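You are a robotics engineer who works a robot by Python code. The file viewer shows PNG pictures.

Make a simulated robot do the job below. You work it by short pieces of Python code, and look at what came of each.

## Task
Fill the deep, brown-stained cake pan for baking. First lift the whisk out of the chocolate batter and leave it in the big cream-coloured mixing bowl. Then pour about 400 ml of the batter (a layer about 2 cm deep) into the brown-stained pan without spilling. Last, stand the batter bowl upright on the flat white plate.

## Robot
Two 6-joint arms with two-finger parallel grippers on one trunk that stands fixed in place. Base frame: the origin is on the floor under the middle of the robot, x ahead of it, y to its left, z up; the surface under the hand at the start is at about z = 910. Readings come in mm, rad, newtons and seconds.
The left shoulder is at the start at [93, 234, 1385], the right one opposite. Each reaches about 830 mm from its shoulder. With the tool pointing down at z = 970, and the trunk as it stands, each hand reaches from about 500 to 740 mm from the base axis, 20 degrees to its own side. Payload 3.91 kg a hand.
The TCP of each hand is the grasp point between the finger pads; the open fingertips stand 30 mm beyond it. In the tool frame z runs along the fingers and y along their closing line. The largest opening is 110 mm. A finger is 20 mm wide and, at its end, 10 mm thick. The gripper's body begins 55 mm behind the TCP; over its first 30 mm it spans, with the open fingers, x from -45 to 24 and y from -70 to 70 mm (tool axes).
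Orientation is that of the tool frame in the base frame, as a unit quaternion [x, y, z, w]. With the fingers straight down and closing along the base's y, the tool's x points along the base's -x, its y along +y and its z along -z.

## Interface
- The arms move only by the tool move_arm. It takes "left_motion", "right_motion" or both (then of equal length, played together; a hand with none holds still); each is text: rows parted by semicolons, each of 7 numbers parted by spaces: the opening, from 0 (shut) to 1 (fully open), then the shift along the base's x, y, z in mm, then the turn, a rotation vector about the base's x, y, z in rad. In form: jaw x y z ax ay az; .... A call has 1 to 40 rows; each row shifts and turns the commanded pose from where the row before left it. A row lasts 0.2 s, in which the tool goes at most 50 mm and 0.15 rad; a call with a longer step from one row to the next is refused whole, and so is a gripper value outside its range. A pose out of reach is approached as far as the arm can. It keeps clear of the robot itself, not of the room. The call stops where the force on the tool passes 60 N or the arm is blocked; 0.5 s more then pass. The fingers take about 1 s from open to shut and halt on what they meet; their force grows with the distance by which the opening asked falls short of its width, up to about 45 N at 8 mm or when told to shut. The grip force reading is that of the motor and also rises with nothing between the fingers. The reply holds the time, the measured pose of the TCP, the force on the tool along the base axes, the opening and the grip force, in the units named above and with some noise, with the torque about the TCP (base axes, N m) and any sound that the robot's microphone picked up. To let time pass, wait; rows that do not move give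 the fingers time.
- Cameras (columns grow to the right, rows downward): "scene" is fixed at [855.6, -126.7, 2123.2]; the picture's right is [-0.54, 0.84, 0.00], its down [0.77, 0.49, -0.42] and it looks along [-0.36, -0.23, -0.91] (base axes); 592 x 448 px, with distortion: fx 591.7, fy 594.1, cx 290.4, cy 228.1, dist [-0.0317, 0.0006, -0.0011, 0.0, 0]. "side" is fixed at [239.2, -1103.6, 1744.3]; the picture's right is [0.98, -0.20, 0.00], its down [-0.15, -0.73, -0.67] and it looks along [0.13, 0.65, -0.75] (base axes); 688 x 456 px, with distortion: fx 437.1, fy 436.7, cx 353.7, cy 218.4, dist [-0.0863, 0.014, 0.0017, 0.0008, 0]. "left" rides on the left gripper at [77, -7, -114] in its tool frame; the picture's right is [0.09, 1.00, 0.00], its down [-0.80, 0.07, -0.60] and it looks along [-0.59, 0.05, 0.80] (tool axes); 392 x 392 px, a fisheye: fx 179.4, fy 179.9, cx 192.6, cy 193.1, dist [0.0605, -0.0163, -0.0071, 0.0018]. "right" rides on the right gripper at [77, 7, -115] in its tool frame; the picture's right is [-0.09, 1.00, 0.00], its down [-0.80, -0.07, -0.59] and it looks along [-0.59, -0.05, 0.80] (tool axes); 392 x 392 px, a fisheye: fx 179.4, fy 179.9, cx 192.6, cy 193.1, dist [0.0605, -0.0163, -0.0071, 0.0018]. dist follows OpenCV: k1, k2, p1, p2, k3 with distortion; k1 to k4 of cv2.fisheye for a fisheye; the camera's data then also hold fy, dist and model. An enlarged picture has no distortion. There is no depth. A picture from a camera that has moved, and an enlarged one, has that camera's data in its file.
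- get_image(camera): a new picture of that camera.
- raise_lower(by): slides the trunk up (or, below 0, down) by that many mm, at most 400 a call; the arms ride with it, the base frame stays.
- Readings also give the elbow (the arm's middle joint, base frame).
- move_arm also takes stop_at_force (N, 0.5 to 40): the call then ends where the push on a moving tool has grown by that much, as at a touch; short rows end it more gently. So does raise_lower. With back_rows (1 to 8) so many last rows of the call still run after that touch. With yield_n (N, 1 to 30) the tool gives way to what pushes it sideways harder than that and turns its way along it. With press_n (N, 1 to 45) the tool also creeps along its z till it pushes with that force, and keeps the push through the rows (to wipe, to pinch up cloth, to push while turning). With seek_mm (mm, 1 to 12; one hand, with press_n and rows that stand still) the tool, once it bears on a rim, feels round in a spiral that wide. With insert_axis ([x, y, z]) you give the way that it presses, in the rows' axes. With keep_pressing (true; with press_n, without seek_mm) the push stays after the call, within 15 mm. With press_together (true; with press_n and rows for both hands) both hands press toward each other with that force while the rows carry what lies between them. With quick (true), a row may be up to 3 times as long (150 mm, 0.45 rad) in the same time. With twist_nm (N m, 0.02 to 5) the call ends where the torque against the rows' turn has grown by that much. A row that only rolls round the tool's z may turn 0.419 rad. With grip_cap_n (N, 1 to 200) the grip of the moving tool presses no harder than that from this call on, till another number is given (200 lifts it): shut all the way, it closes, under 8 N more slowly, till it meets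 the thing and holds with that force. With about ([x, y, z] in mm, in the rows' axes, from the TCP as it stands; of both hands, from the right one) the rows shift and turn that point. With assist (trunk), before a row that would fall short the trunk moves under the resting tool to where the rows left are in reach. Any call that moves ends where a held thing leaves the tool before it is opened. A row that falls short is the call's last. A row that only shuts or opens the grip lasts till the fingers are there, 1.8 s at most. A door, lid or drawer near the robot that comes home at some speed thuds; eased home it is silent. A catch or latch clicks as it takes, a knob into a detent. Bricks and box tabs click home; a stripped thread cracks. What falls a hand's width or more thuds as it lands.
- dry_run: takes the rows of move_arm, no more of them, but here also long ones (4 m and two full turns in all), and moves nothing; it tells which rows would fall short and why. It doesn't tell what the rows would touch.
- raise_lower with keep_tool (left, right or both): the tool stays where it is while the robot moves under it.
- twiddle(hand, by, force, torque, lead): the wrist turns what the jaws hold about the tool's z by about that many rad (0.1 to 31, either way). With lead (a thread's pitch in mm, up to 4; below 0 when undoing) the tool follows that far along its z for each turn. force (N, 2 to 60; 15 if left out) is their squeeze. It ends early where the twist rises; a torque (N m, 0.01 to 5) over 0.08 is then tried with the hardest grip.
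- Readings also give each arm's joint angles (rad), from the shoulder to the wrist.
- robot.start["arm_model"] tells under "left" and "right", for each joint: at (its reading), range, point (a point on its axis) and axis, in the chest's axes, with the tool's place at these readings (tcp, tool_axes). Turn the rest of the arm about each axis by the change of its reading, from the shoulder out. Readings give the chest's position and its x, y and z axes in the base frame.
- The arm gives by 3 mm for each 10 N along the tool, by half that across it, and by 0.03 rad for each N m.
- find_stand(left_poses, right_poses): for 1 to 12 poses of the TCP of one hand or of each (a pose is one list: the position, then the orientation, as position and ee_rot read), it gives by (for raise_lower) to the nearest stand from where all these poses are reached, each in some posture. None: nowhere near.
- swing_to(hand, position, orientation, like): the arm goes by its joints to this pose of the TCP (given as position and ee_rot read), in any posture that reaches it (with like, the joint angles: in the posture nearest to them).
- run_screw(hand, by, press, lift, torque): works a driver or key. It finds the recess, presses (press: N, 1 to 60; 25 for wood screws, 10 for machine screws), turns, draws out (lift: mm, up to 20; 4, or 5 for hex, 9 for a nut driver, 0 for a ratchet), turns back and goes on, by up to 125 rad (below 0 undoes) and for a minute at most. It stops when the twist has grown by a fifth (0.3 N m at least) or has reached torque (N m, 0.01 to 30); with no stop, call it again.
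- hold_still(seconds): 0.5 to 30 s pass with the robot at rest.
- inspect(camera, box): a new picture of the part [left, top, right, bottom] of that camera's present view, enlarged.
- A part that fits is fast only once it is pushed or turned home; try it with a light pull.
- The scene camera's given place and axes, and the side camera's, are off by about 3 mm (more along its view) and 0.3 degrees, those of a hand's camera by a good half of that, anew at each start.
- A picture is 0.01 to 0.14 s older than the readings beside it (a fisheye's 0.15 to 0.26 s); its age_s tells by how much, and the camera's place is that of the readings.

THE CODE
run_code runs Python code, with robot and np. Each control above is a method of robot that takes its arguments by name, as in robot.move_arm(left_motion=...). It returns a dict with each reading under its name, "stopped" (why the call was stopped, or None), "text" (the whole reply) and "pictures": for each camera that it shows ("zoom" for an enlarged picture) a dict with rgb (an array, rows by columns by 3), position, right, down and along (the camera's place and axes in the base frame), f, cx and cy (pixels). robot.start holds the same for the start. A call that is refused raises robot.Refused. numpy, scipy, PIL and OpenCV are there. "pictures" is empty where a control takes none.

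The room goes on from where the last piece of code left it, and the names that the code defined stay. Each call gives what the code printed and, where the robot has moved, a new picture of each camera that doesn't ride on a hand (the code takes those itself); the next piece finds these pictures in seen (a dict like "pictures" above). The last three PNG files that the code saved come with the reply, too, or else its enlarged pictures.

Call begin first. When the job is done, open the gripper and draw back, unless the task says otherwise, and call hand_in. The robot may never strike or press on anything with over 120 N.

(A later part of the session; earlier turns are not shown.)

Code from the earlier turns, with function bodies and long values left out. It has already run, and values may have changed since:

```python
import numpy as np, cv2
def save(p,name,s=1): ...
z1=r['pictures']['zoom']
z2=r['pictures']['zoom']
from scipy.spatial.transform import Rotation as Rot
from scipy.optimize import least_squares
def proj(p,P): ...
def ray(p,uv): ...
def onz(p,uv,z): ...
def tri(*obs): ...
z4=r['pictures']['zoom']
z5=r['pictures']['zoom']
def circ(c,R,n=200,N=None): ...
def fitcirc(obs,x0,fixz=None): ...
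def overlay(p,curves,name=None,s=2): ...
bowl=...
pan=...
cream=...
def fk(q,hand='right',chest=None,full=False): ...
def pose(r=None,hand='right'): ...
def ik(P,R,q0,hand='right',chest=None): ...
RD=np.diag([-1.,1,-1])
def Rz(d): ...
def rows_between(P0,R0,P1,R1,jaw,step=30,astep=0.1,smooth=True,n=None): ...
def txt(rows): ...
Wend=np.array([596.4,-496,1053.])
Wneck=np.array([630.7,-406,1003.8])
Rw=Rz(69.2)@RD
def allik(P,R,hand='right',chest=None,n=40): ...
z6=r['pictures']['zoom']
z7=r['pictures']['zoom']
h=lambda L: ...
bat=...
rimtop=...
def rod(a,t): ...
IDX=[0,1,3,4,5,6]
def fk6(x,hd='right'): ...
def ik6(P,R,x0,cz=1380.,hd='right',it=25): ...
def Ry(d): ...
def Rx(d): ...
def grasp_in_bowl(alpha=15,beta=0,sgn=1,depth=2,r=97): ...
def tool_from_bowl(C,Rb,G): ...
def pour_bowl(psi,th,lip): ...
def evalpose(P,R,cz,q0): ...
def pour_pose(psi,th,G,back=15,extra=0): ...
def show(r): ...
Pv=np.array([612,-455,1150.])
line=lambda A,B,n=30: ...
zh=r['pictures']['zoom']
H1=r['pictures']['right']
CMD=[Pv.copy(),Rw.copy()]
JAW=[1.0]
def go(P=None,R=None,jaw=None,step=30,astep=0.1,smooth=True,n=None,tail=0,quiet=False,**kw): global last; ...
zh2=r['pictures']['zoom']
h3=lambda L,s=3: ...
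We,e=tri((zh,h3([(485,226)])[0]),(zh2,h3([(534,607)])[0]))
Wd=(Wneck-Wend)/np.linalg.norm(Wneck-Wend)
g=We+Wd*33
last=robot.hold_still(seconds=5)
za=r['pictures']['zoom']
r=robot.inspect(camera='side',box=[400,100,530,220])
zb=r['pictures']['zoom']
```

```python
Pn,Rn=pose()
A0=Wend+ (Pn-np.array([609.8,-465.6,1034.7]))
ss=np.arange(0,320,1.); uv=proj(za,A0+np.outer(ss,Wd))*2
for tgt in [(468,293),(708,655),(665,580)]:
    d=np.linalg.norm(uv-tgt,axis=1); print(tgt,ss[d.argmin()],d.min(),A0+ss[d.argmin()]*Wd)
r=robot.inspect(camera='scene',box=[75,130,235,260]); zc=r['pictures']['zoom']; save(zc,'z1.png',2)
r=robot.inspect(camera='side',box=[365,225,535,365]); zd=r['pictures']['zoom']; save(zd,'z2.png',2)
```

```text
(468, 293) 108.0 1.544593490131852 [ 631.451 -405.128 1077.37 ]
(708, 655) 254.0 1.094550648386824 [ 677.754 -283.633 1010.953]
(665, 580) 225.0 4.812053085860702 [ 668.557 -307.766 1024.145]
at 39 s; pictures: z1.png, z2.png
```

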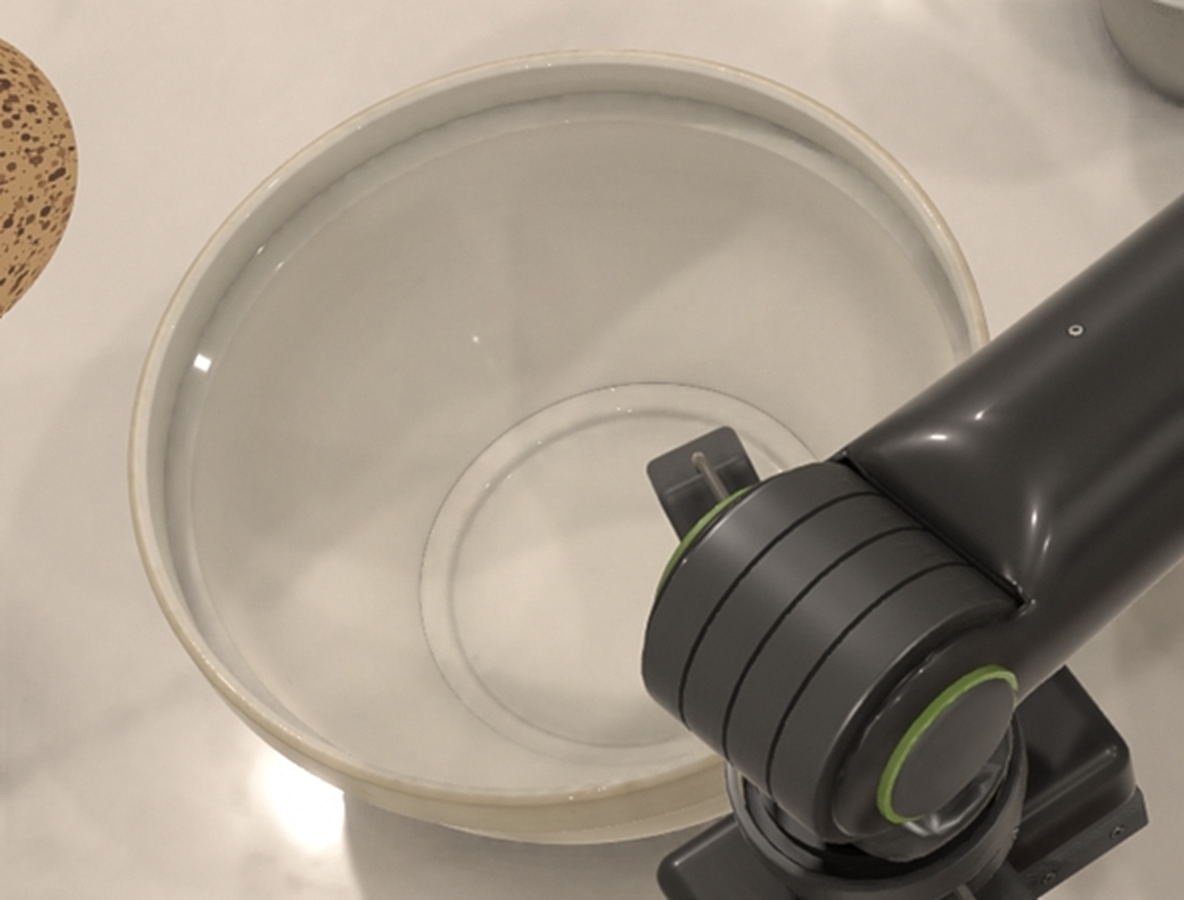

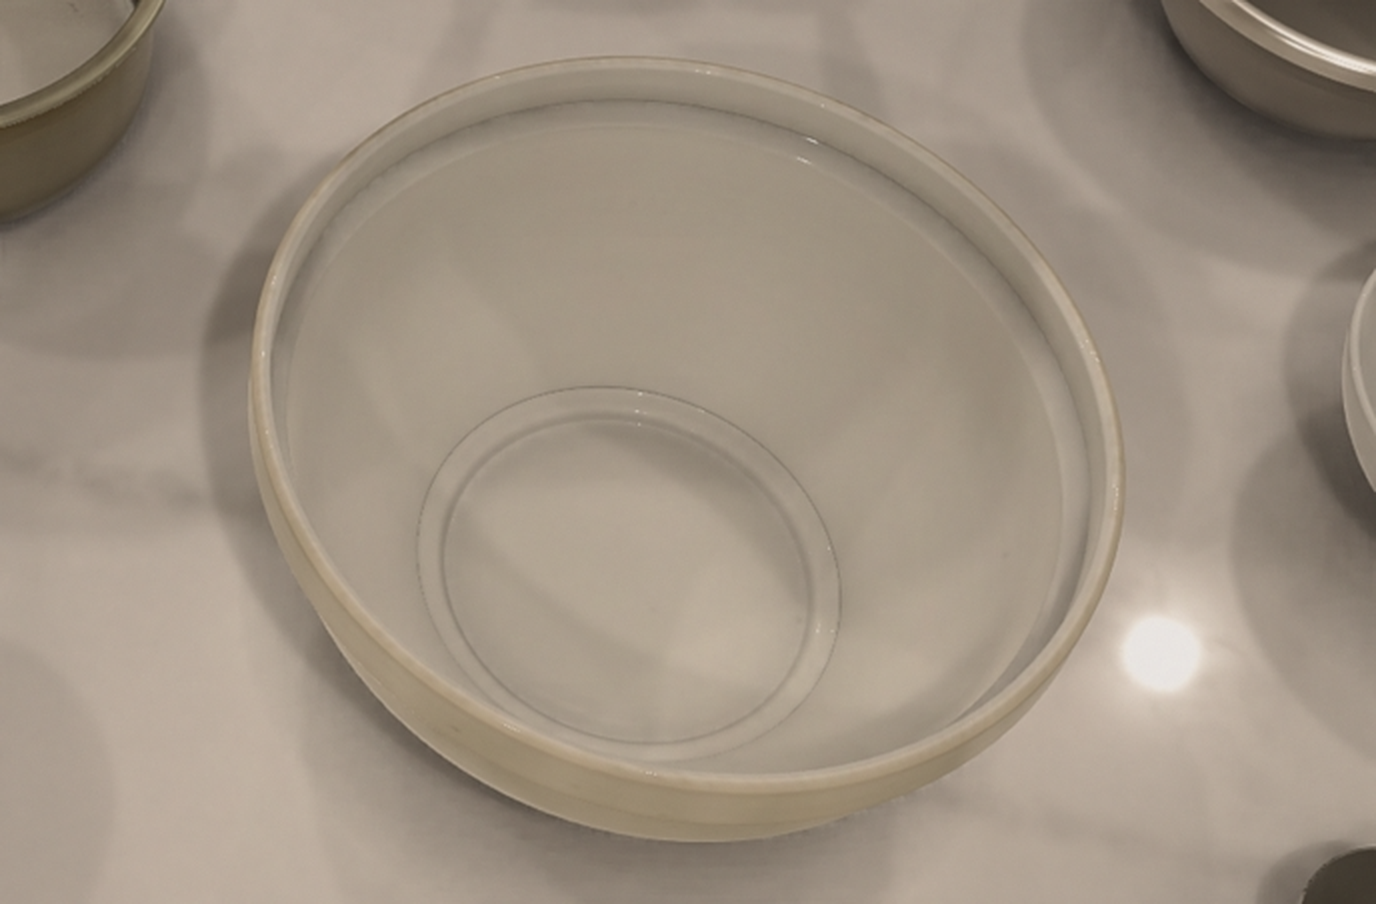

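```python
crim_obs=[(zc,h([(137,470),(600,55),(985,340),(560,797),(330,140),(850,132),(250,705),(170,320)])),(zd,h([(260,380),(640,63),(1116,480),(740,782),(350,165),(980,205),(500,720),(1050,655)]))]
cbot_obs=[(zc,h([(420,590),(650,383),(500,432),(800,445),(480,720)])),(zd,h([(417,550),(600,386),(841,600),(480,430),(760,452),(790,715),(450,668)]))]
print(fitcirc(crim_obs,cream)); print(fitcirc(cbot_obs,[510,-690,920,60]))
# bundle
def corr(p,d,hand=False):
    q=dict(p); Rc=np.array([p['right'],p['down'],p['along']]).T
    return q
def camcorr(p,d,base):
    # d: offset & rotvec in the axes of the base (unzoomed) camera
    B=np.array([base['right'],base['down'],base['along']]).T
    Rr=Rot.from_rotvec(B@d[3:]).as_matrix(); q=dict(p)
    q['position']=p['position']+B@d[:3]
    for k in('right','down','along'): q[k]=Rr@p[k]
    return q
print(zh['along'],H1['along'])
HS=robot.start['pictures']['right']
circ_obs={
 'batter':[('s',z6,h([(280,490),(610,169),(893,480),(580,778),(310,355),(810,680),(680,757),(870,590),(480,192),(780,238)])),('d',z7,h([(297,435),(600,262),(1018,540),(420,305),(860,333),(1000,465),(340,367),(520,271)])),('h',zh,h3([(305,707),(250,860),(265,940),(360,1055),(420,1088),(887,880),(850,975),(800,1035),(860,740)]))],
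 'rim':[('s',z6,h([(217,450),(600,89),(945,420),(570,812),(295,228),(810,728),(480,108),(915,570)])),('d',z7,h([(257,350),(680,117),(1108,500),(600,677),(830,677),(380,560),(950,190),(400,160)])),('h',zh,h3([(172,920),(290,692),(620,590),(780,645),(975,900),(930,1050),(220,1075),(420,612)]))],
 'pan':[('s',z4,[(125,215),(295,66),(464,215),(295,363),(176,105),(415,108),(186,329),(415,320)]),('d',z5,[(129,200),(325,52),(511,190),(320,333),(186,98),(456,90),(195,298),(450,292)]),('h',HS,h3([(444,228),(576,99),(705,228),(576,353),(484,137),(668,137),(484,318),(668,318)])),('h',H1,h3([(926,270),(960,160),(960,375),(1035,417),(1090,392)]))],
 'cream':[('s',)+crim_obs[0],('d',)+crim_obs[1],('h',H1,h3([(300,20),(400,76),(560,104),(700,80),(800,22)]))],
}
tips=[('d',zb,h([(657,645)])[0],Pn+Rn[:,2]*30+Rn[:,0]*8),
      ('s',z4,(320,126),np.array([395.9,-421.4+60,1255.]))]
names=list(circ_obs); x0=np.r_[np.zeros(18),bat,rimtop,pan,cream]
def bres(x):
    D={'s':x[:6],'d':x[6:12],'h':x[12:18]}; out=[]
    for i,nm in enumerate(names):
        c=x[18+4*i:22+4*i]
        for k,p,pts in circ_obs[nm]:
            P=onz(camcorr(p,D[k],p),pts,c[2]); out+=list((np.hypot(P[:,0]-c[0],P[:,1]-c[1])-c[3])/1.2)
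    for k,p,uv,X in tips:
        q=camcorr(p,D[k],p); out+=list(np.cross(X-q['position'],ray(q,uv)[0])/2.)
    sg=np.array([3,3,6,.005,.005,.005]); out+=list(D['s']/sg)+list(D['d']/sg)+list(D['h']/(sg*.6))
    return np.array(out)
s=least_squares(bres,x0,x_scale=np.r_[np.tile([1,1,1,.002,.002,.002],3),np.ones(16)],loss='soft_l1'); X=s.x
print(np.round(X[:18].reshape(3,6),4)); print(dict(zip(names,np.round(X[18:].reshape(4,4),1)))); print(np.round(s.fun,1))
DC={'scene':X[:6],'side':X[6:12],'right':X[12:18]}
C_=lambda p,k: camcorr(p,DC[k],p)
print('cream bottom',fitcirc([(C_(zc,'scene'),cbot_obs[0][1]),(C_(zd,'side'),cbot_obs[1][1])],[510,-690,920,60]))
print('whisk end',tri((C_(z1,'scene'),(54,70)),(C_(z2,'side'),(438,320)),(C_(zh,'right'),h3([(485,226)])[0]),(C_(zh2,'right'),h3([(534,607)])[0])))
print('whisk neck',tri((C_(z1,'scene'),(128,183)),(C_(z2,'side'),(426,272))))
print('plate',fitcirc([(C_(z1,'scene'),[(319,230),(435,115),(556,235),(440,349),(352,150),(520,148),(355,315),(523,313)]),(C_(z2,'side'),[(67,168),(190,95),(190,248),(100,116),(270,119),(100,220),(270,226)])],[500,-200,930,100]))
```

```text
(array([ 509.026, -692.496, 1039.275,  126.582]), array([ 0.6,  0.9,  1.4,  0.6, -0.1,  0.3,  0.4,  0.4, -0.4, -0.2,  0.5, -0.9, -1. , -1.4, -0.7, -0.3]))
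(array([ 508.701, -693.52 ,  931.582,   69.26 ]), array([-0.6, -0.2,  0.8, -0.8,  0.2, -0.7,  1.9,  0.4, -0.8, -0.9, -0.7,  1.5]))
[ 0.261  0.538 -0.802] [ 0.261  0.538 -0.802]
[[ 0.551 -0.211  1.526 -0.001  0.001 -0.   ]
 [-1.111  1.079 -3.799 -0.001 -0.002  0.   ]
 [ 0.24   1.503 -4.521  0.001  0.    -0.   ]]
{'batter': array([ 656.2, -330.4,  958.1,   84.3]), 'rim': array([ 657.2, -330. ,  993.7,   97.7]), 'pan': array([ 316. , -417.9,  987.7,   93.9]), 'cream': array([ 507.7, -691.8, 1034.5,  127.2])}
[ 0.4  0.5  0.  -0.1 -0.2  0.4 -1.   0.6  0.1 -0.7  0.8  0.5 -0.  -0.6 -1.2  0.2 -0.8 -0.1 -0.2  0.1  0.4  0.  -0.  -0.   0.2  0.9 -0.9 -0.5  0.2  0.3 -0.1
  0.6  0.4 -0.5 -1.2  0.5 -0.1  0.2  3.2 -0.2 -0.5  3.1  0.4 -0.6 -0.4  0.4 -1.8  0.  -0.8 -0.6  1.  -0.5 -1.   0.1 -0.5 -0.2  0.9  0.2 -0.3  0.7 -0.1  0.
 -0.1 -0.4 -0.1 -1.3 -0.1  0.1  1.  -0.7 -0.3 -0.4  0.2  0.3  1.   2.6  1.2 -0.9 -0.3  0.6  0.5  0.4  0.5  0.1 -0.2 -0.3  0.3  0.3  0.   0.3  0.8 -0.5 -0.3
 -0.9 -0.3  0.1 -1.5 -1.6  1.2  1.2 -0.8 -0.1  0.7  0.6  0.1 -2.7  0.7  0.2 -0.1  0.3 -0.3  0.2 -0.1 -0.4  0.4 -0.6 -0.1 -0.5  0.1  0.1  0.8 -1.3  0.2  0.1
 -0. ]
cream bottom (array([ 507.359, -692.767,  925.77 ,   69.796]), array([-0.4, -0.4,  1. , -1.5,  0.1, -0.4,  2. ,  0.3, -0.6, -1. , -0.8,  1.6]))
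whisk end (array([ 596.058, -494.976, 1049.421]), [1.166001897117405, 0.32227246520996267, 1.003550812206776, 0.894362550794102])
whisk neck (array([ 629.601, -404.48 , 1000.189]), [0.14409535741418555, 0.14409535741434457])
plate (array([ 509.62 , -180.819,  933.157,   99.139]), array([-0.2,  0.4, -0.2,  0.7, -1.8,  2.6,  2. , -2. ,  0.6, -1.1,  0.4, -0.5,  0.8, -1. , -0.7]))
at 39 s; pictures: none, as the robot has not moved
```

```python
BOWL=np.array([657.,-330.2,994.]); PAN=np.array([316.,-418,988.]); CREAM=np.array([507.6,-692,1035.]); PLATE=np.array([509.6,-180.8,933.])
Pg=np.array([609.8,-465.6,1034.7]); We=np.array([596.1,-495,1049.4]); Wn=np.array([629.6,-404.5,1000.2]); Wd=(Wn-We)/np.linalg.norm(Wn-We)
w_end=Rw.T@(We-Pg); w_dir=Rw.T@Wd; print(w_end,w_dir)
w_end[1]=0; w_dir[1]=0; w_dir/=np.linalg.norm(w_dir); w_head=w_end+224*w_dir
el0=np.degrees(np.arcsin(w_dir[2]))
def whisk_pose(head,az,el):
    R=Rz(az)@Ry(el-el0)@RD; return np.array(head)-R@w_head,R
def path_rows(poses,jaw,step=25,astep=.08):
    rows=[]
    for (Pa,Ra),(Pb,Rb) in zip(poses[:-1],poses[1:]): rows+=rows_between(Pa,Ra,Pb,Rb,jaw,step,astep,False)
    return rows
def jq(): return np.array(last['right_joint angles'])[IDX]
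def check(poses,x=None,cz=None,pr=True):
    x=jq() if x is None else x; cz=last['chest position'][2] if cz is None else cz
    for P,R in poses:
        x,e,mg,ps=ik6(P,R,x,cz,it=50)
        if pr: print(np.round(P),np.round(x,2),'err',round(e,1),'margin',round(mg.min(),2),'elbow',np.round(ps[2]))
    return x
hd0=CMD[0]+CMD[1]@w_head; print(hd0)
az=-5
wp=[tuple(CMD),whisk_pose([hd0[0],hd0[1],1060],69.2,18),whisk_pose([640,-480,1095],40,12),whisk_pose([540,-690,1095],az,12),whisk_pose([530,-694,1020],az,30),whisk_pose([523,-693,946],az,36)]
check(wp)
rows=path_rows(wp,0,60,.2);print(len(rows)); print(robot.dry_run(right_motion=txt(rows))['text'])
```

```text
[ 32.349   2.367 -14.7  ] [-0.891  0.008  0.454]
[ 668.53  -308.544 1022.069]
[ 609. -465. 1109.] [ 0.73  0.61  0.99  0.52 -1.79 -1.36] err 0.2 margin 0.22 elbow [ 327. -412. 1254.]
[ 605. -476. 1120.] [ 0.71  0.69  0.97  0.74 -1.75 -1.38] err 0.0 margin 0.25 elbow [ 315. -436. 1263.]
[ 499. -598. 1136.] [ 0.34  1.06  1.17  1.21 -1.55 -0.95] err 0.2 margin 0.46 elbow [ 187. -537. 1294.]
[ 357. -674. 1136.] [-0.42  1.53  1.45  1.66 -0.91 -0.18] err 0.0 margin 0.73 elbow [  53. -586. 1431.]
[ 368. -680. 1116.] [ 0.04  1.25  1.21  1.24 -1.55 -0.25] err 0.1 margin 0.45 elbow [ 111. -568. 1332.]
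[ 372. -680. 1058.] [ 0.19  1.07  1.    1.   -1.62 -0.36] err 0.0 margin 0.38 elbow [ 150. -542. 1283.]
11
every row is in reach
at 43 s; pictures: scene, side
```

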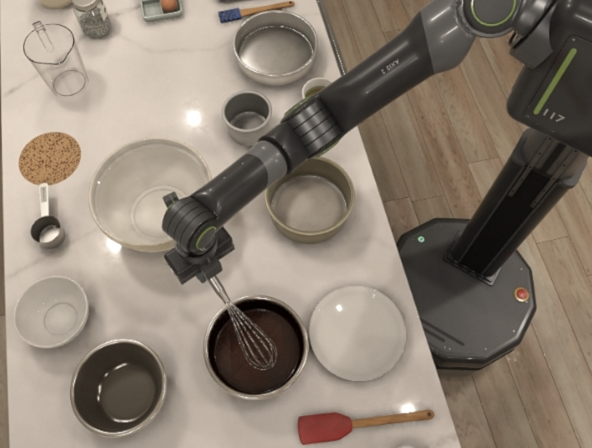

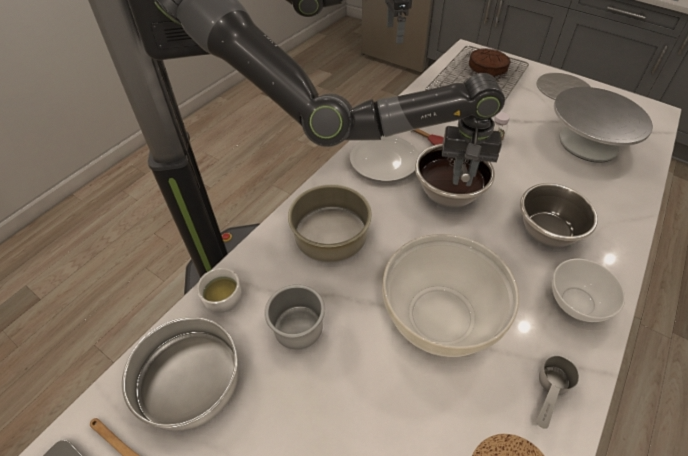

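```python
from scipy.interpolate import CubicSpline, PchipInterpolator
def run_poses(poses,jaw=None,quiet=False,**kw):
    global last
    if jaw is not None: JAW[0]=jaw
    rows=[];Pa,Ra=CMD
    for Pb,Rb in poses:
        rows.append([JAW[0],*(Pb-Pa),*Rot.from_matrix(Rb@Ra.T).as_rotvec()]);Pa,Ra=Pb,Rb
    for i in range(0,len(rows),40):
        last=robot.move_arm(right_motion=txt(rows[i:i+40]),**kw)
        if last['stopped']: break
    if last['stopped']: CMD[0],CMD[1]=pose()
    else: CMD[0],CMD[1]=Pa.copy(),Ra.copy()
    if not quiet or last['stopped']: show(last)
    return last
def ease(n): return (1-np.cos(np.pi*np.linspace(0,1,n+1)[1:]))/2
robot.hold_still(seconds=8)
K=np.array([[*hd0,69.2,el0],[hd0[0]-5,hd0[1]-15,1065,66,20],[630,-490,1097,38,17],[530,-690,1097,az,18]])
sp=PchipInterpolator([0,.18,.58,1],K)
poses=[whisk_pose(k[:3],k[3],k[4]) for k in sp(ease(24))]
check(poses[::3]+poses[-1:])
run_poses(poses)
r=robot.get_image(camera='right'); save(r['pictures']['right'],'z1.png',2)
```

```text
[ 609. -465. 1110.] [ 0.73  0.61  0.99  0.53 -1.79 -1.36] err 0.1 margin 0.22 elbow [ 327. -413. 1254.]
[ 605. -471. 1118.] [ 0.71  0.65  1.01  0.61 -1.79 -1.35] err 0.0 margin 0.22 elbow [ 320. -425. 1258.]
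[ 590. -487. 1132.] [ 0.67  0.73  1.07  0.75 -1.8  -1.28] err 0.0 margin 0.21 elbow [ 302. -449. 1262.]
[ 551. -534. 1146.] [ 0.55  0.88  1.15  0.93 -1.76 -1.12] err 0.2 margin 0.24 elbow [ 257. -492. 1273.]
[ 493. -597. 1154.] [ 0.36  1.08  1.23  1.15 -1.64 -0.89] err 0.0 margin 0.37 elbow [ 190. -539. 1300.]
[ 434. -636. 1154.] [ 0.11  1.26  1.32  1.35 -1.46 -0.61] err 0.0 margin 0.55 elbow [ 124. -569. 1339.]
[ 383. -660. 1155.] [-0.16  1.44  1.4   1.53 -1.24 -0.35] err 0.0 margin 0.77 elbow [  77. -584. 1395.]
[ 357. -672. 1156.] [-0.34  1.55  1.43  1.65 -1.09 -0.2 ] err 0.1 margin 0.81 elbow [  64. -587. 1435.]
[ 352. -674. 1157.] [-0.37  1.57  1.43  1.67 -1.06 -0.17] err 0.2 margin 0.78 elbow [  63. -587. 1443.]
t 61.0 stop None P [352.4, -673.4, 1155.9] q [0.042, 0.996, -0.001, 0.077] F [0.1, -0.6, -0.3] mF None T [-0.01, 0.05, 0.02] open 17.2 gf 44.8 j [-0.415, 1.609, 0.0, 1.445, 1.714, -1.026, -0.173] chest 1441.6
  >> ["right joints allow a turn about the tool's z of: [3.142, -2.793]"]
at 61 s; pictures: scene, side, z1.png
```

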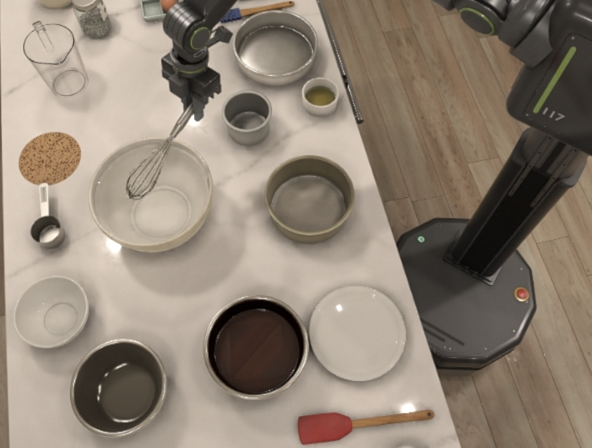

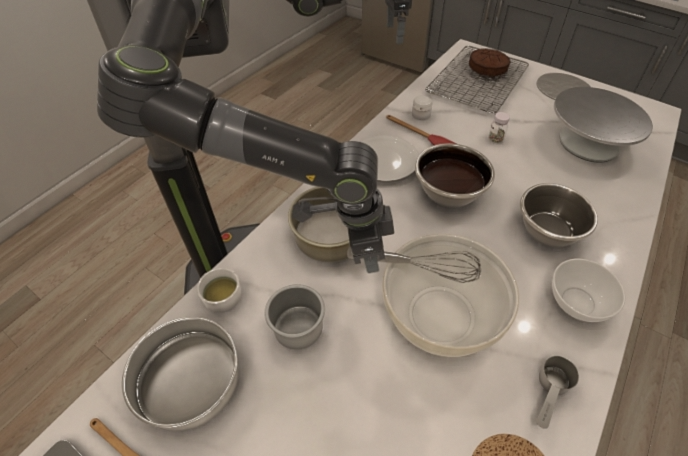

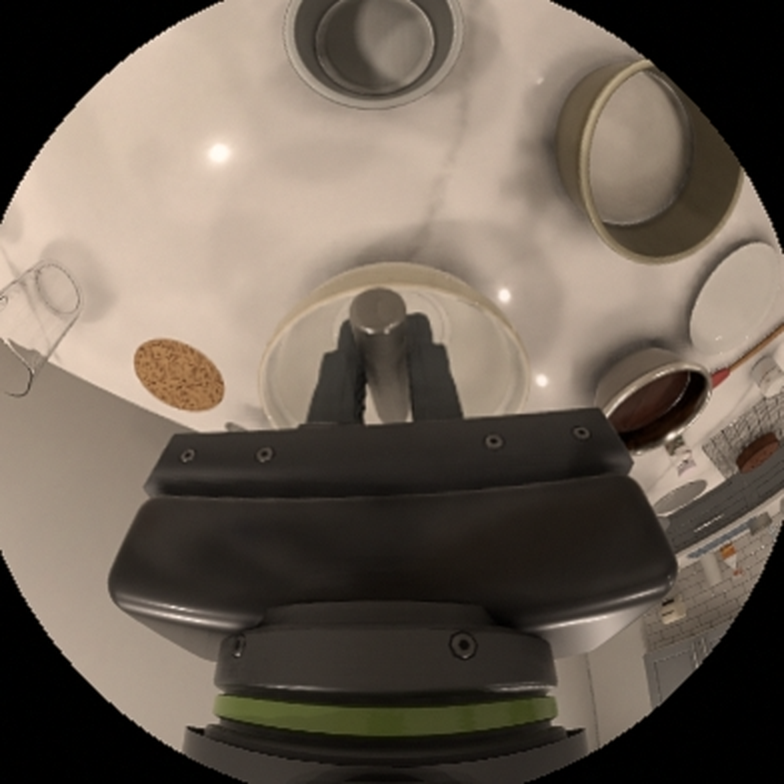

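```python
K=np.array([[530,-690,1097,az,18],[517,-691,1025,az,31],[510,-692,968,az,39]])
sp=PchipInterpolator([0,.55,1],K)
poses=[whisk_pose(k[:3],k[3],k[4]) for k in sp(ease(16))]
check(poses[::4]+poses[-1:])
run_poses(poses)
r=robot.inspect(camera='side',box=[330,190,530,360]); ze=r['pictures']['zoom']
P,R=pose(); overlay(C_(ze,'side'),[line(P+R@w_end,P+R@(w_end+254*w_dir)),circ(CREAM,127)],'z1.png',2)
go(CMD[0]+[0,0,-28],step=2,smooth=False,stop_at_force=2.5)
P,R=pose(); print('head',P+R@w_head)
r=robot.inspect(camera='side',box=[330,190,530,360]); ze=r['pictures']['zoom']; save(ze,'z2.png',2)
r=robot.get_image(camera='right'); save(r['pictures']['right'],'z3.png',2)
```

```text
[ 352. -674. 1156.] [-0.37  1.57  1.43  1.66 -1.08 -0.17] err 0.0 margin 0.79 elbow [  63. -587. 1441.]
[ 353. -675. 1145.] [-0.2   1.44  1.37  1.5  -1.31 -0.17] err 0.2 margin 0.7 elbow [  73. -584. 1396.]
[ 358. -677. 1120.] [ 0.02  1.27  1.23  1.26 -1.58 -0.23] err 0.0 margin 0.43 elbow [ 106. -570. 1338.]
[ 363. -679. 1095.] [ 0.15  1.15  1.09  1.07 -1.7  -0.31] err 0.2 margin 0.31 elbow [ 138. -554. 1305.]
[ 365. -679. 1088.] [ 0.19  1.12  1.05  1.02 -1.72 -0.33] err 0.0 margin 0.29 elbow [ 147. -550. 1298.]
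t 65.4 stop None P [364.5, -678.5, 1088.5] q [0.043, 0.994, 0.006, -0.103] F [0.1, 0.9, -0.5] mF None T [-0.02, 0.01, -0.03] open 17.2 gf 45.0 j [0.166, 1.138, 0.0, 1.082, 1.052, -1.712, -0.318] chest 1441.2
  >> ["right joints allow a turn about the tool's z of: [3.316, -2.618]"]
t 68.1 stop stopped in row 11 (right hand): the force on the tool changed by as much as was asked; the commanded pose now lies on the row's line, as far along as the tool got P [364.7, -678.8, 1071.1] q [0.043, 0.994, 0.006, -0.103] F [0.7, 0.5, 0.7] mF None T [0.0, 0.02, 0.04] open 17.4 gf 45.2 j [0.173, 1.105, 0.0, 1.047, 1.021, -1.684, -0.339] chest 1441.2
  >> ["right joints allow a turn about the tool's z of: [3.316, -2.618]", "stopped in row 11 (right hand): the force on the tool changed by as much as was asked; the commanded pose now lies on the row's line, as far along as the tool got"]
head [ 509.976 -691.071  951.599]
at 68 s; pictures: scene, side, z1.png, z2.png, z3.png
```

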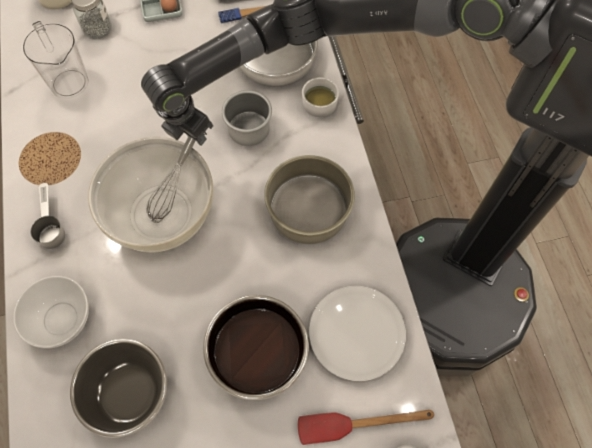

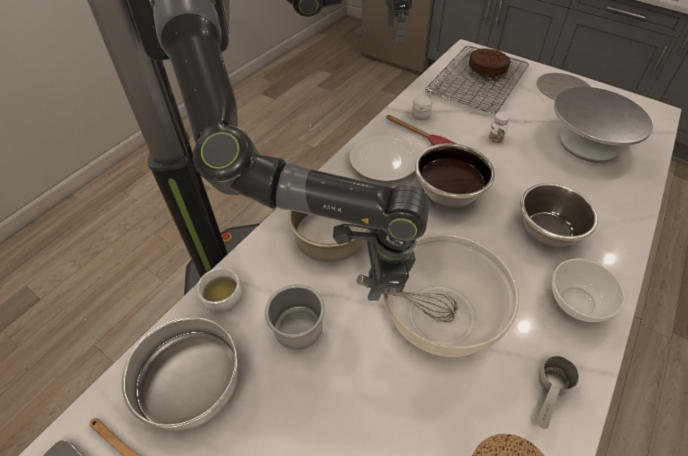

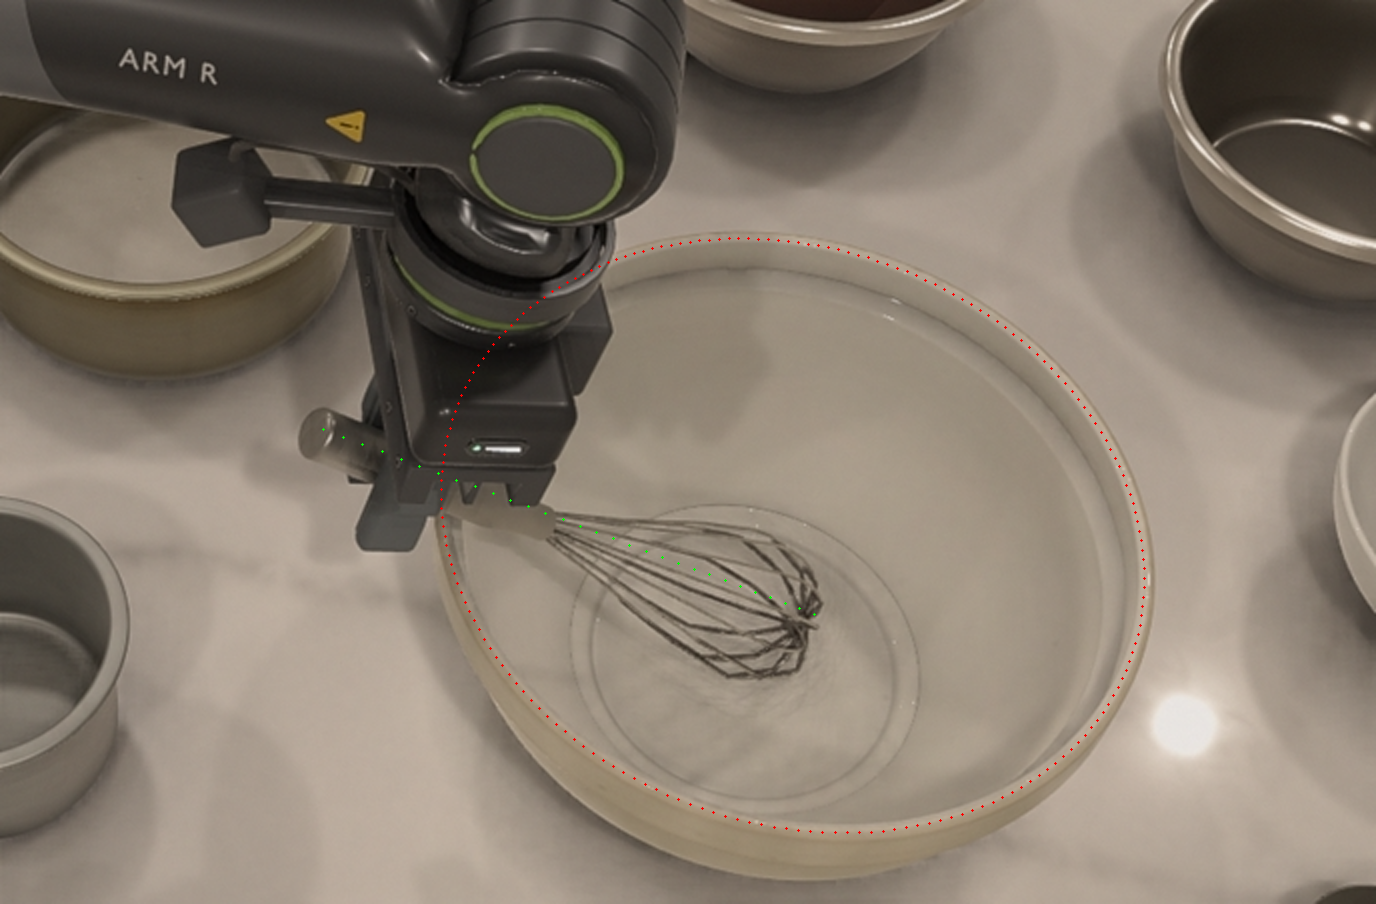

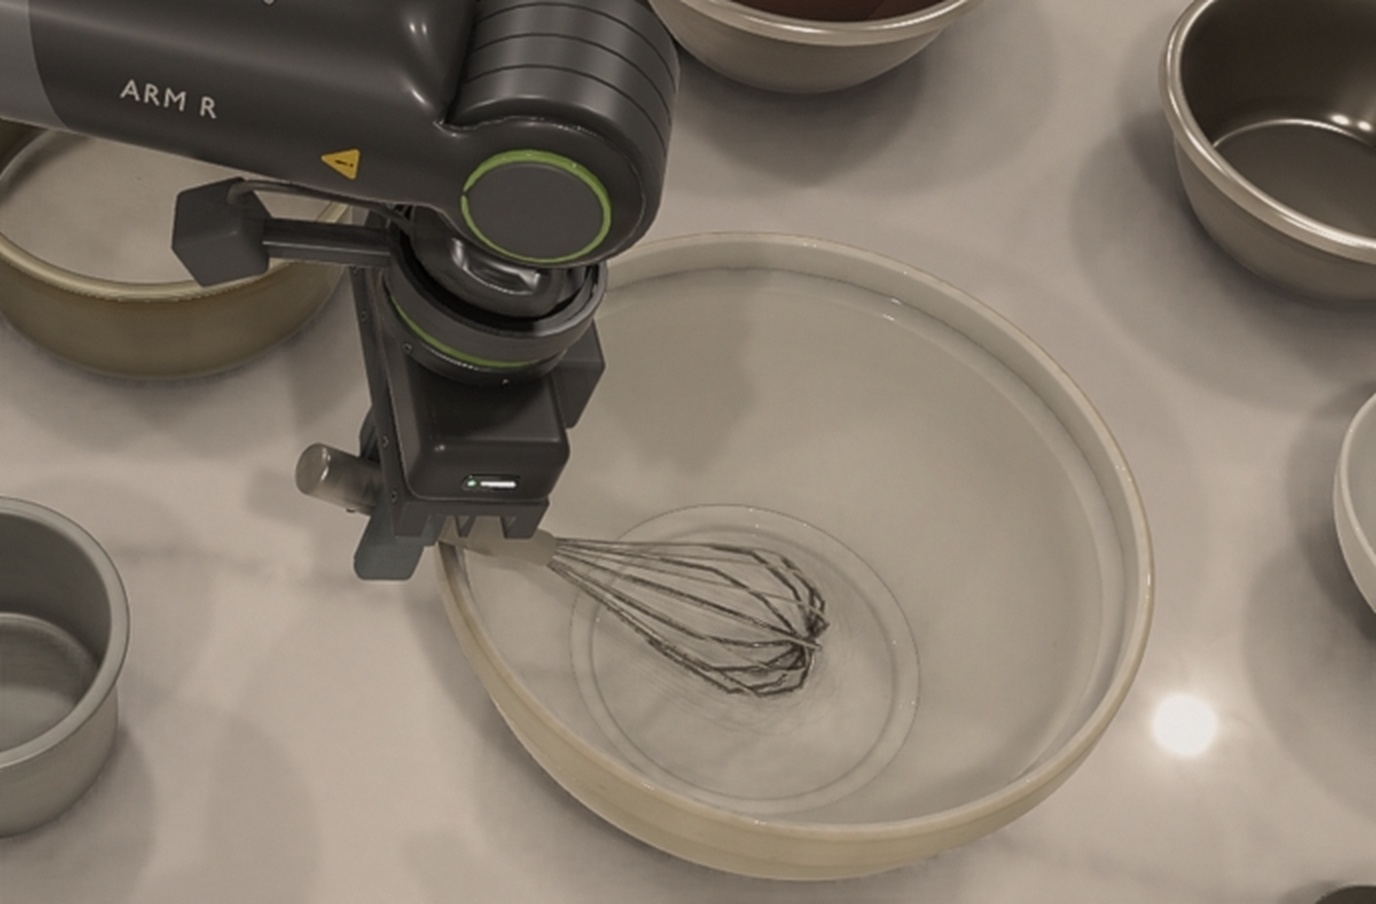

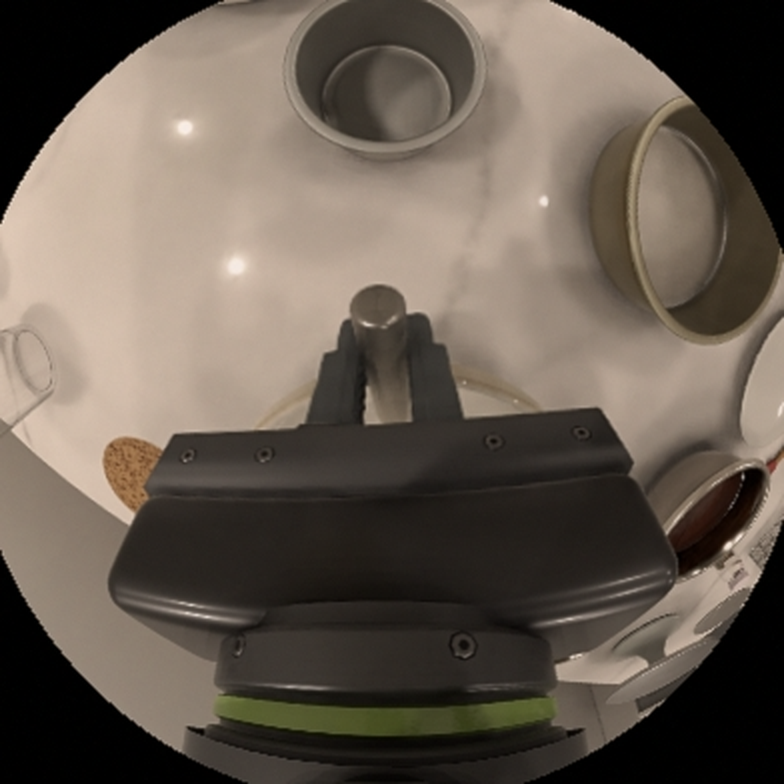

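```python
go(CMD[0]+[0,0,-2],n=2,quiet=True)
last=robot.move_arm(right_motion='0.17 0 0 0 0 0 0; 0.2 0 0 0 0 0 0; 0.25 0 0 0 0 0 0; 0.35 0 0 0 0 0 0; 0.45 0 0 0 0 0 0; 0.45 0 0 0 0 0 0; 0.45 0 0 0 0 0 0'); JAW[0]=.45; show(last)
last=robot.hold_still(seconds=1)
go(CMD[0]+[0,0,70],step=15)
r=robot.inspect(camera='side',box=[330,190,530,360]); save(r['pictures']['zoom'],'z1.png',1.5)
r=robot.inspect(camera='scene',box=[75,110,245,260]); save(r['pictures']['zoom'],'z2.png',1.5)
```

```text
t 71.2 stop None P [365.1, -679.2, 1067.8] q [0.041, 0.994, 0.005, -0.104] F [-0.6, -0.3, -0.7] mF [-0.09, 0.11, 0.9] T [-0.01, -0.03, -0.03] open 49.2 gf 0.1 j [0.18, 1.096, 0.0, 1.037, 1.009, -1.682, -0.346] chest 1441.1
  >> ["right joints allow a turn about the tool's z of: [3.316, -2.618]"]
t 74.2 stop None P [367.3, -679.4, 1138.2] q [0.041, 0.994, 0.005, -0.104] F [-0.5, -1.2, -0.2] mF None T [0.01, -0.01, 0.01] open 49.2 gf 0.2 j [0.162, 1.23, 0.0, 1.155, 1.147, -1.778, -0.272] chest 1441.1
  >> ["right joints allow a turn about the tool's z of: [3.142, -2.618]"]
at 74 s; pictures: scene, side, z1.png, z2.png
```

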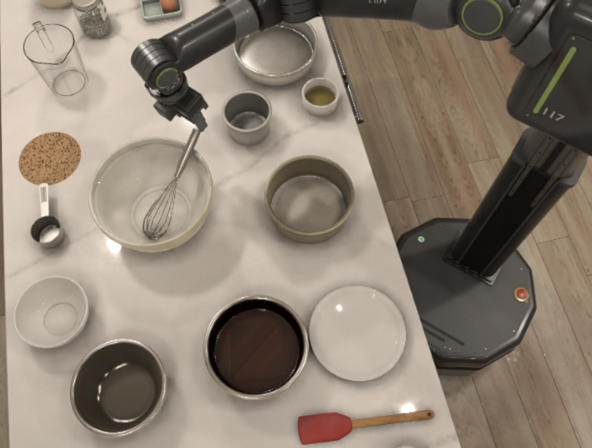

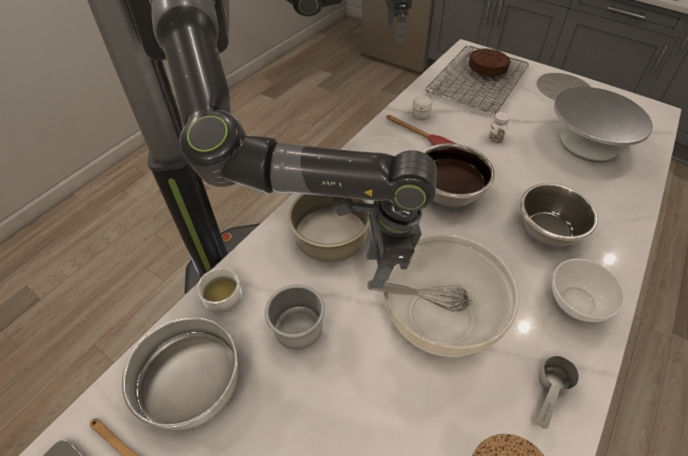

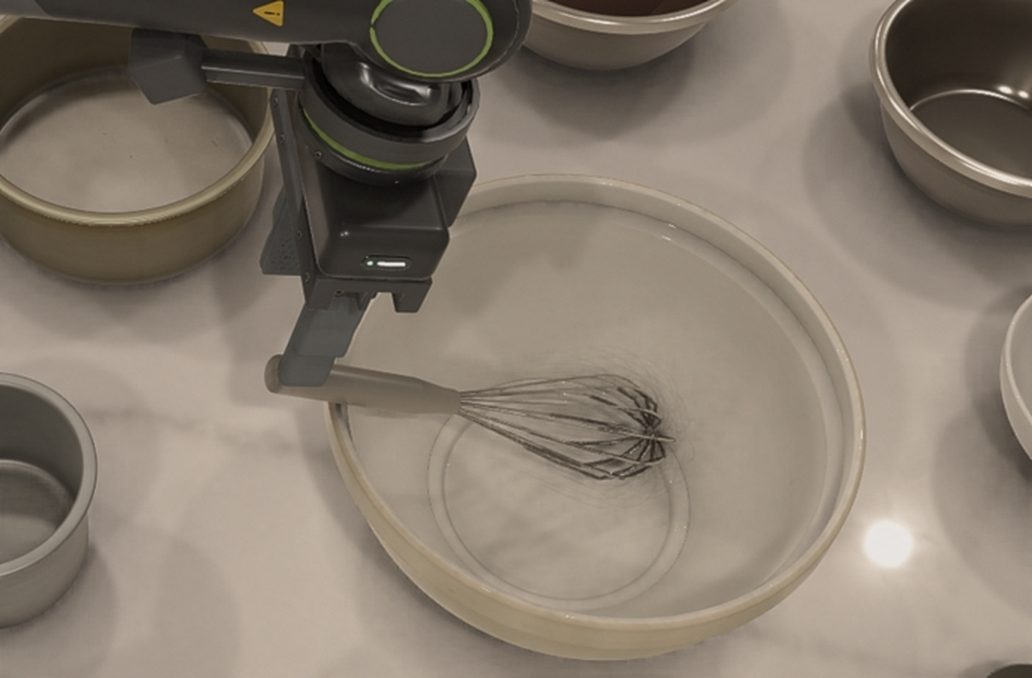

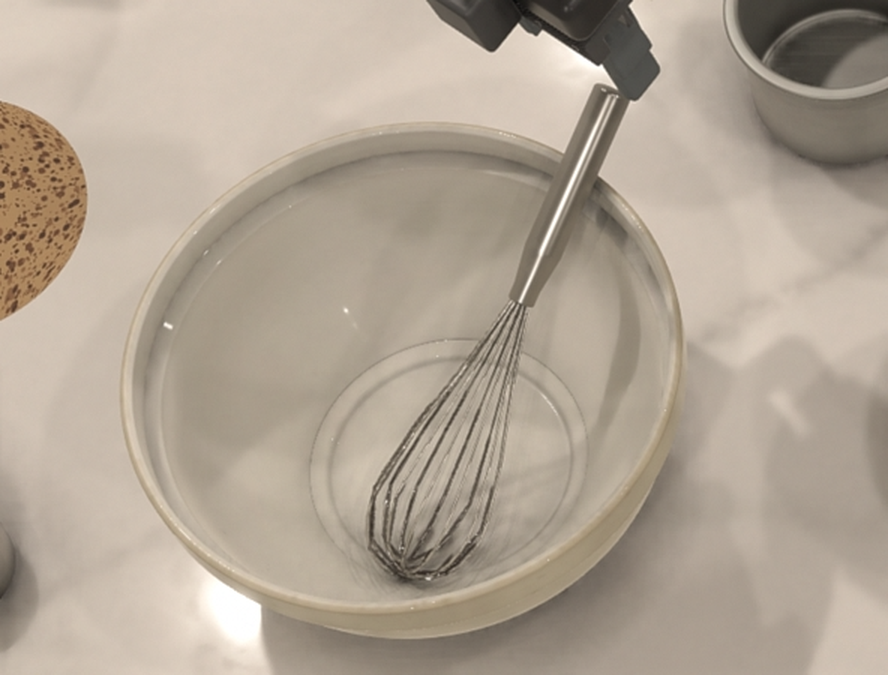

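```python
Pp=np.array([420.,-430,1130]); Rp=Ry(-5)@RD
check([(CMD[0]+(Pp-CMD[0])*s,Rp) for s in (0,.33,.66,1)])
go([400,-600,1150],Rp,jaw=1,quiet=True); go(Pp,Rp,tail=2)
r=robot.get_image(camera='right'); H3=r['pictures']['right']; save(H3,'z1.png',2)
uv=proj(H3,circ(PAN,105)); b=[int(uv[:,0].min()),int(max(uv[:,1].min(),0)),int(uv[:,0].max()),int(uv[:,1].max())]; print(b)
r=robot.inspect(camera='right',box=b); zp=r['pictures']['zoom']
overlay(C_(zp,'right'),[circ(PAN,94)],'z2.png',3)
```

```text
[ 365. -679. 1139.] [-0.14  1.4   1.33  1.46 -1.32 -0.28] err 0.0 margin 0.69 elbow [  79. -582. 1380.]
[ 383. -597. 1136.] [-0.13  1.35  1.61  1.34 -1.37  0.  ] err 0.0 margin 0.64 elbow [  79. -578. 1363.]
[ 401. -515. 1133.] [-0.02  1.18  1.81  1.16 -1.56  0.22] err 0.0 margin 0.44 elbow [  98. -560. 1307.]
[ 420. -430. 1130.] [ 0.12  0.9   1.96  0.95 -1.84  0.34] err 0.0 margin 0.16 elbow [ 139. -510. 1229.]
t 78.1 stop None P [420.4, -428.7, 1129.1] q [0.001, 0.999, -0.001, 0.042] F [-0.3, 0.7, -0.4] mF [-0.1, -0.34, 0.12] T [0.03, -0.02, 0.0] open 109.5 gf 0.1 j [0.122, 0.909, 0.0, 1.97, 0.956, -1.841, 0.354] chest 1441.4
  >> ["right joints allow a turn about the tool's z of: [2.618, -3.316]"]
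[111, 0, 276, 123]
at 78 s; pictures: scene, side, z1.png, z2.png
```

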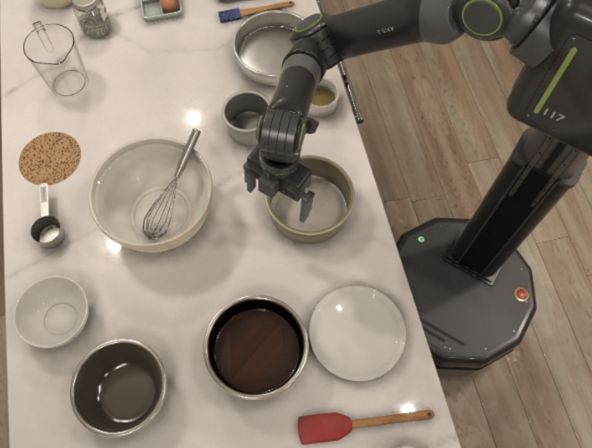

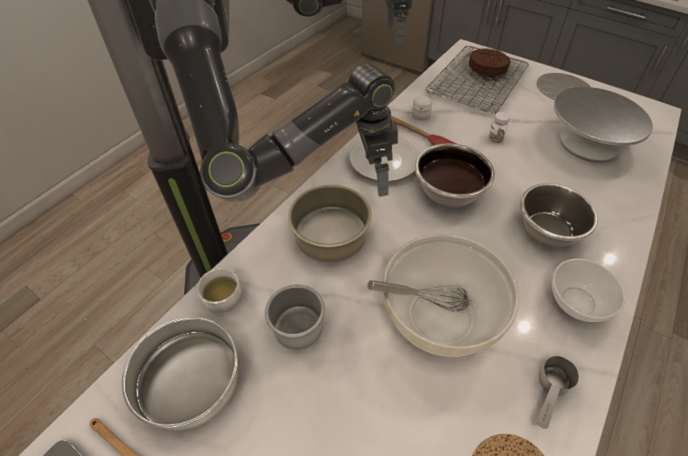

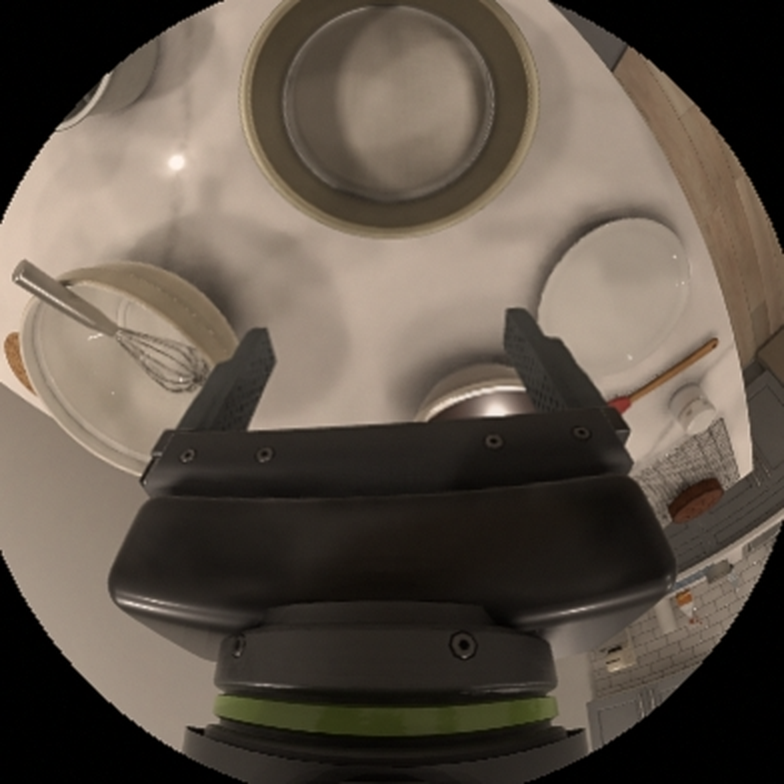

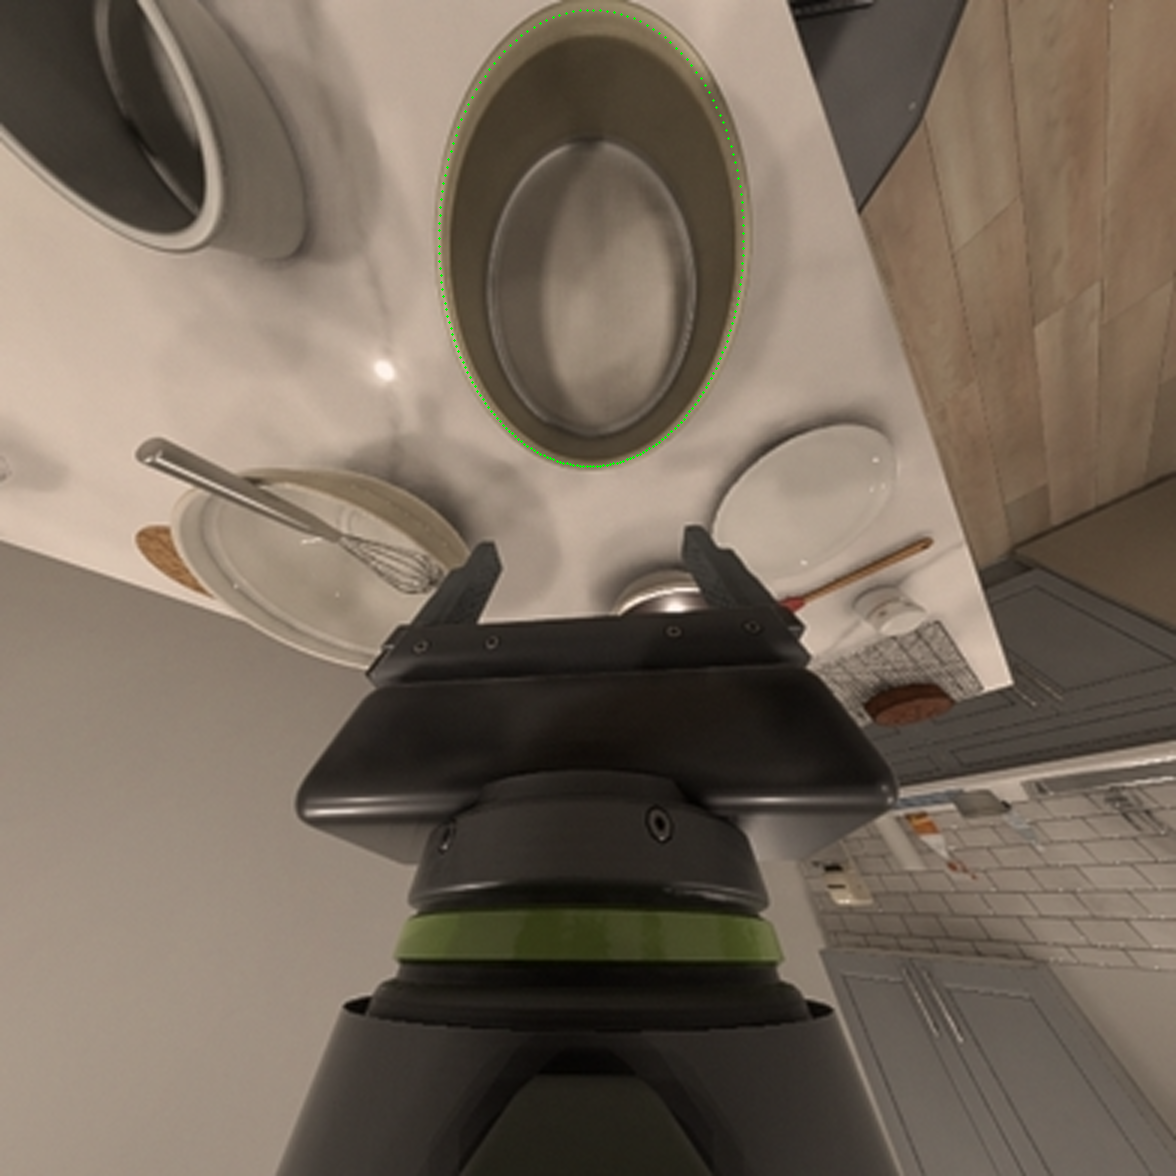

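```python
print('pan floor edge',fitcirc([(C_(H3,'right'),h([(283,100),(495,105),(388,5),(388,202),(313,32),(463,33),(313,174),(463,176)])),(C_(z4,'scene'),[(142,260),(295,133),(442,275),(190,169),(400,175)]),(C_(z5,'side'),[(160,262),(330,149),(483,238),(220,182),(430,176)])],[316,-418,915,85]))
print('pan inner top',fitcirc([(C_(zp,'right'),h3([(450,240),(595,37),(735,240),(595,456)])),(C_(z4,'scene'),[(134,215),(295,72),(457,215),(295,356)]),(C_(z5,'side'),[(137,200),(325,58),(503,190),(320,326)])],[316,-418,985,90]))
# low view of the batter bowl
Rv=Rz(15)@Ry(-25)@RD
Pv=np.array([485.,-385,1000]); print('cam',Pv+Rv@np.array([77,7,-115]))
check([(np.array([480.,-390,1090]),Rv),(Pv,Rv)])
```

```text
pan floor edge (array([ 315.717, -417.11 ,  920.787,   85.933]), array([-1.7, -0.1, -2.5, -0.4, -1. , -1.6,  0.6,  1.6,  0.9,  1.9,  1.1,  0.7,  1.7,  0.9,  0.1, -1.1, -0.4, -0.7]))
pan inner top (array([ 315.2  , -417.083,  986.28 ,   89.201]), array([-0.3, -1. , -0.3, -2.1,  0.3,  0.1, -0. , -0.4,  0.9,  0.9,  1.8, -0. ]))
cam [ 368.835 -408.879 1071.684]
[ 480. -390. 1090.] [ 0.08  0.72  1.91  0.77 -1.46 -0.01] err 0.0 margin 0.54 elbow [ 129. -467. 1182.]
[ 485. -385. 1000.] [ 0.04  0.54  1.7   0.63 -1.3  -0.19] err 0.0 margin 0.71 elbow [ 118. -418. 1144.]
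at 78 s; pictures: none, as the robot has not moved
```

```python
go([480,-390,1090],Rv,quiet=True); go([478,-383,1005],Rv,step=20,tail=2,stop_at_force=8)
r=robot.get_image(camera='right'); H4=r['pictures']['right']; overlay(C_(H4,'right'),[circ(BOWL,97.7)],'z1.png',2)
r=robot.inspect(camera='right',box=[130,110,270,225]); zq=r['pictures']['zoom']; save(zq,'z2.png',3)
r=robot.inspect(camera='side',box=[405,135,505,215]); z8=r['pictures']['zoom']; save(z8,'z3.png',2)
```

```text
t 84.3 stop None P [477.7, -382.1, 1004.0] q [-0.126, 0.969, 0.026, 0.213] F [-0.9, 0.7, 1.2] mF [0.3, -0.15, -0.21] T [-0.01, 0.0, -0.02] open 109.5 gf 0.0 j [0.023, 0.557, 0.0, 1.752, 0.63, -1.314, -0.159] chest 1441.4
  >> ["right joints allow a turn about the tool's z of: [3.142, -2.793]"]
at 84 s; pictures: scene, side, z1.png, z2.png, z3.png
```

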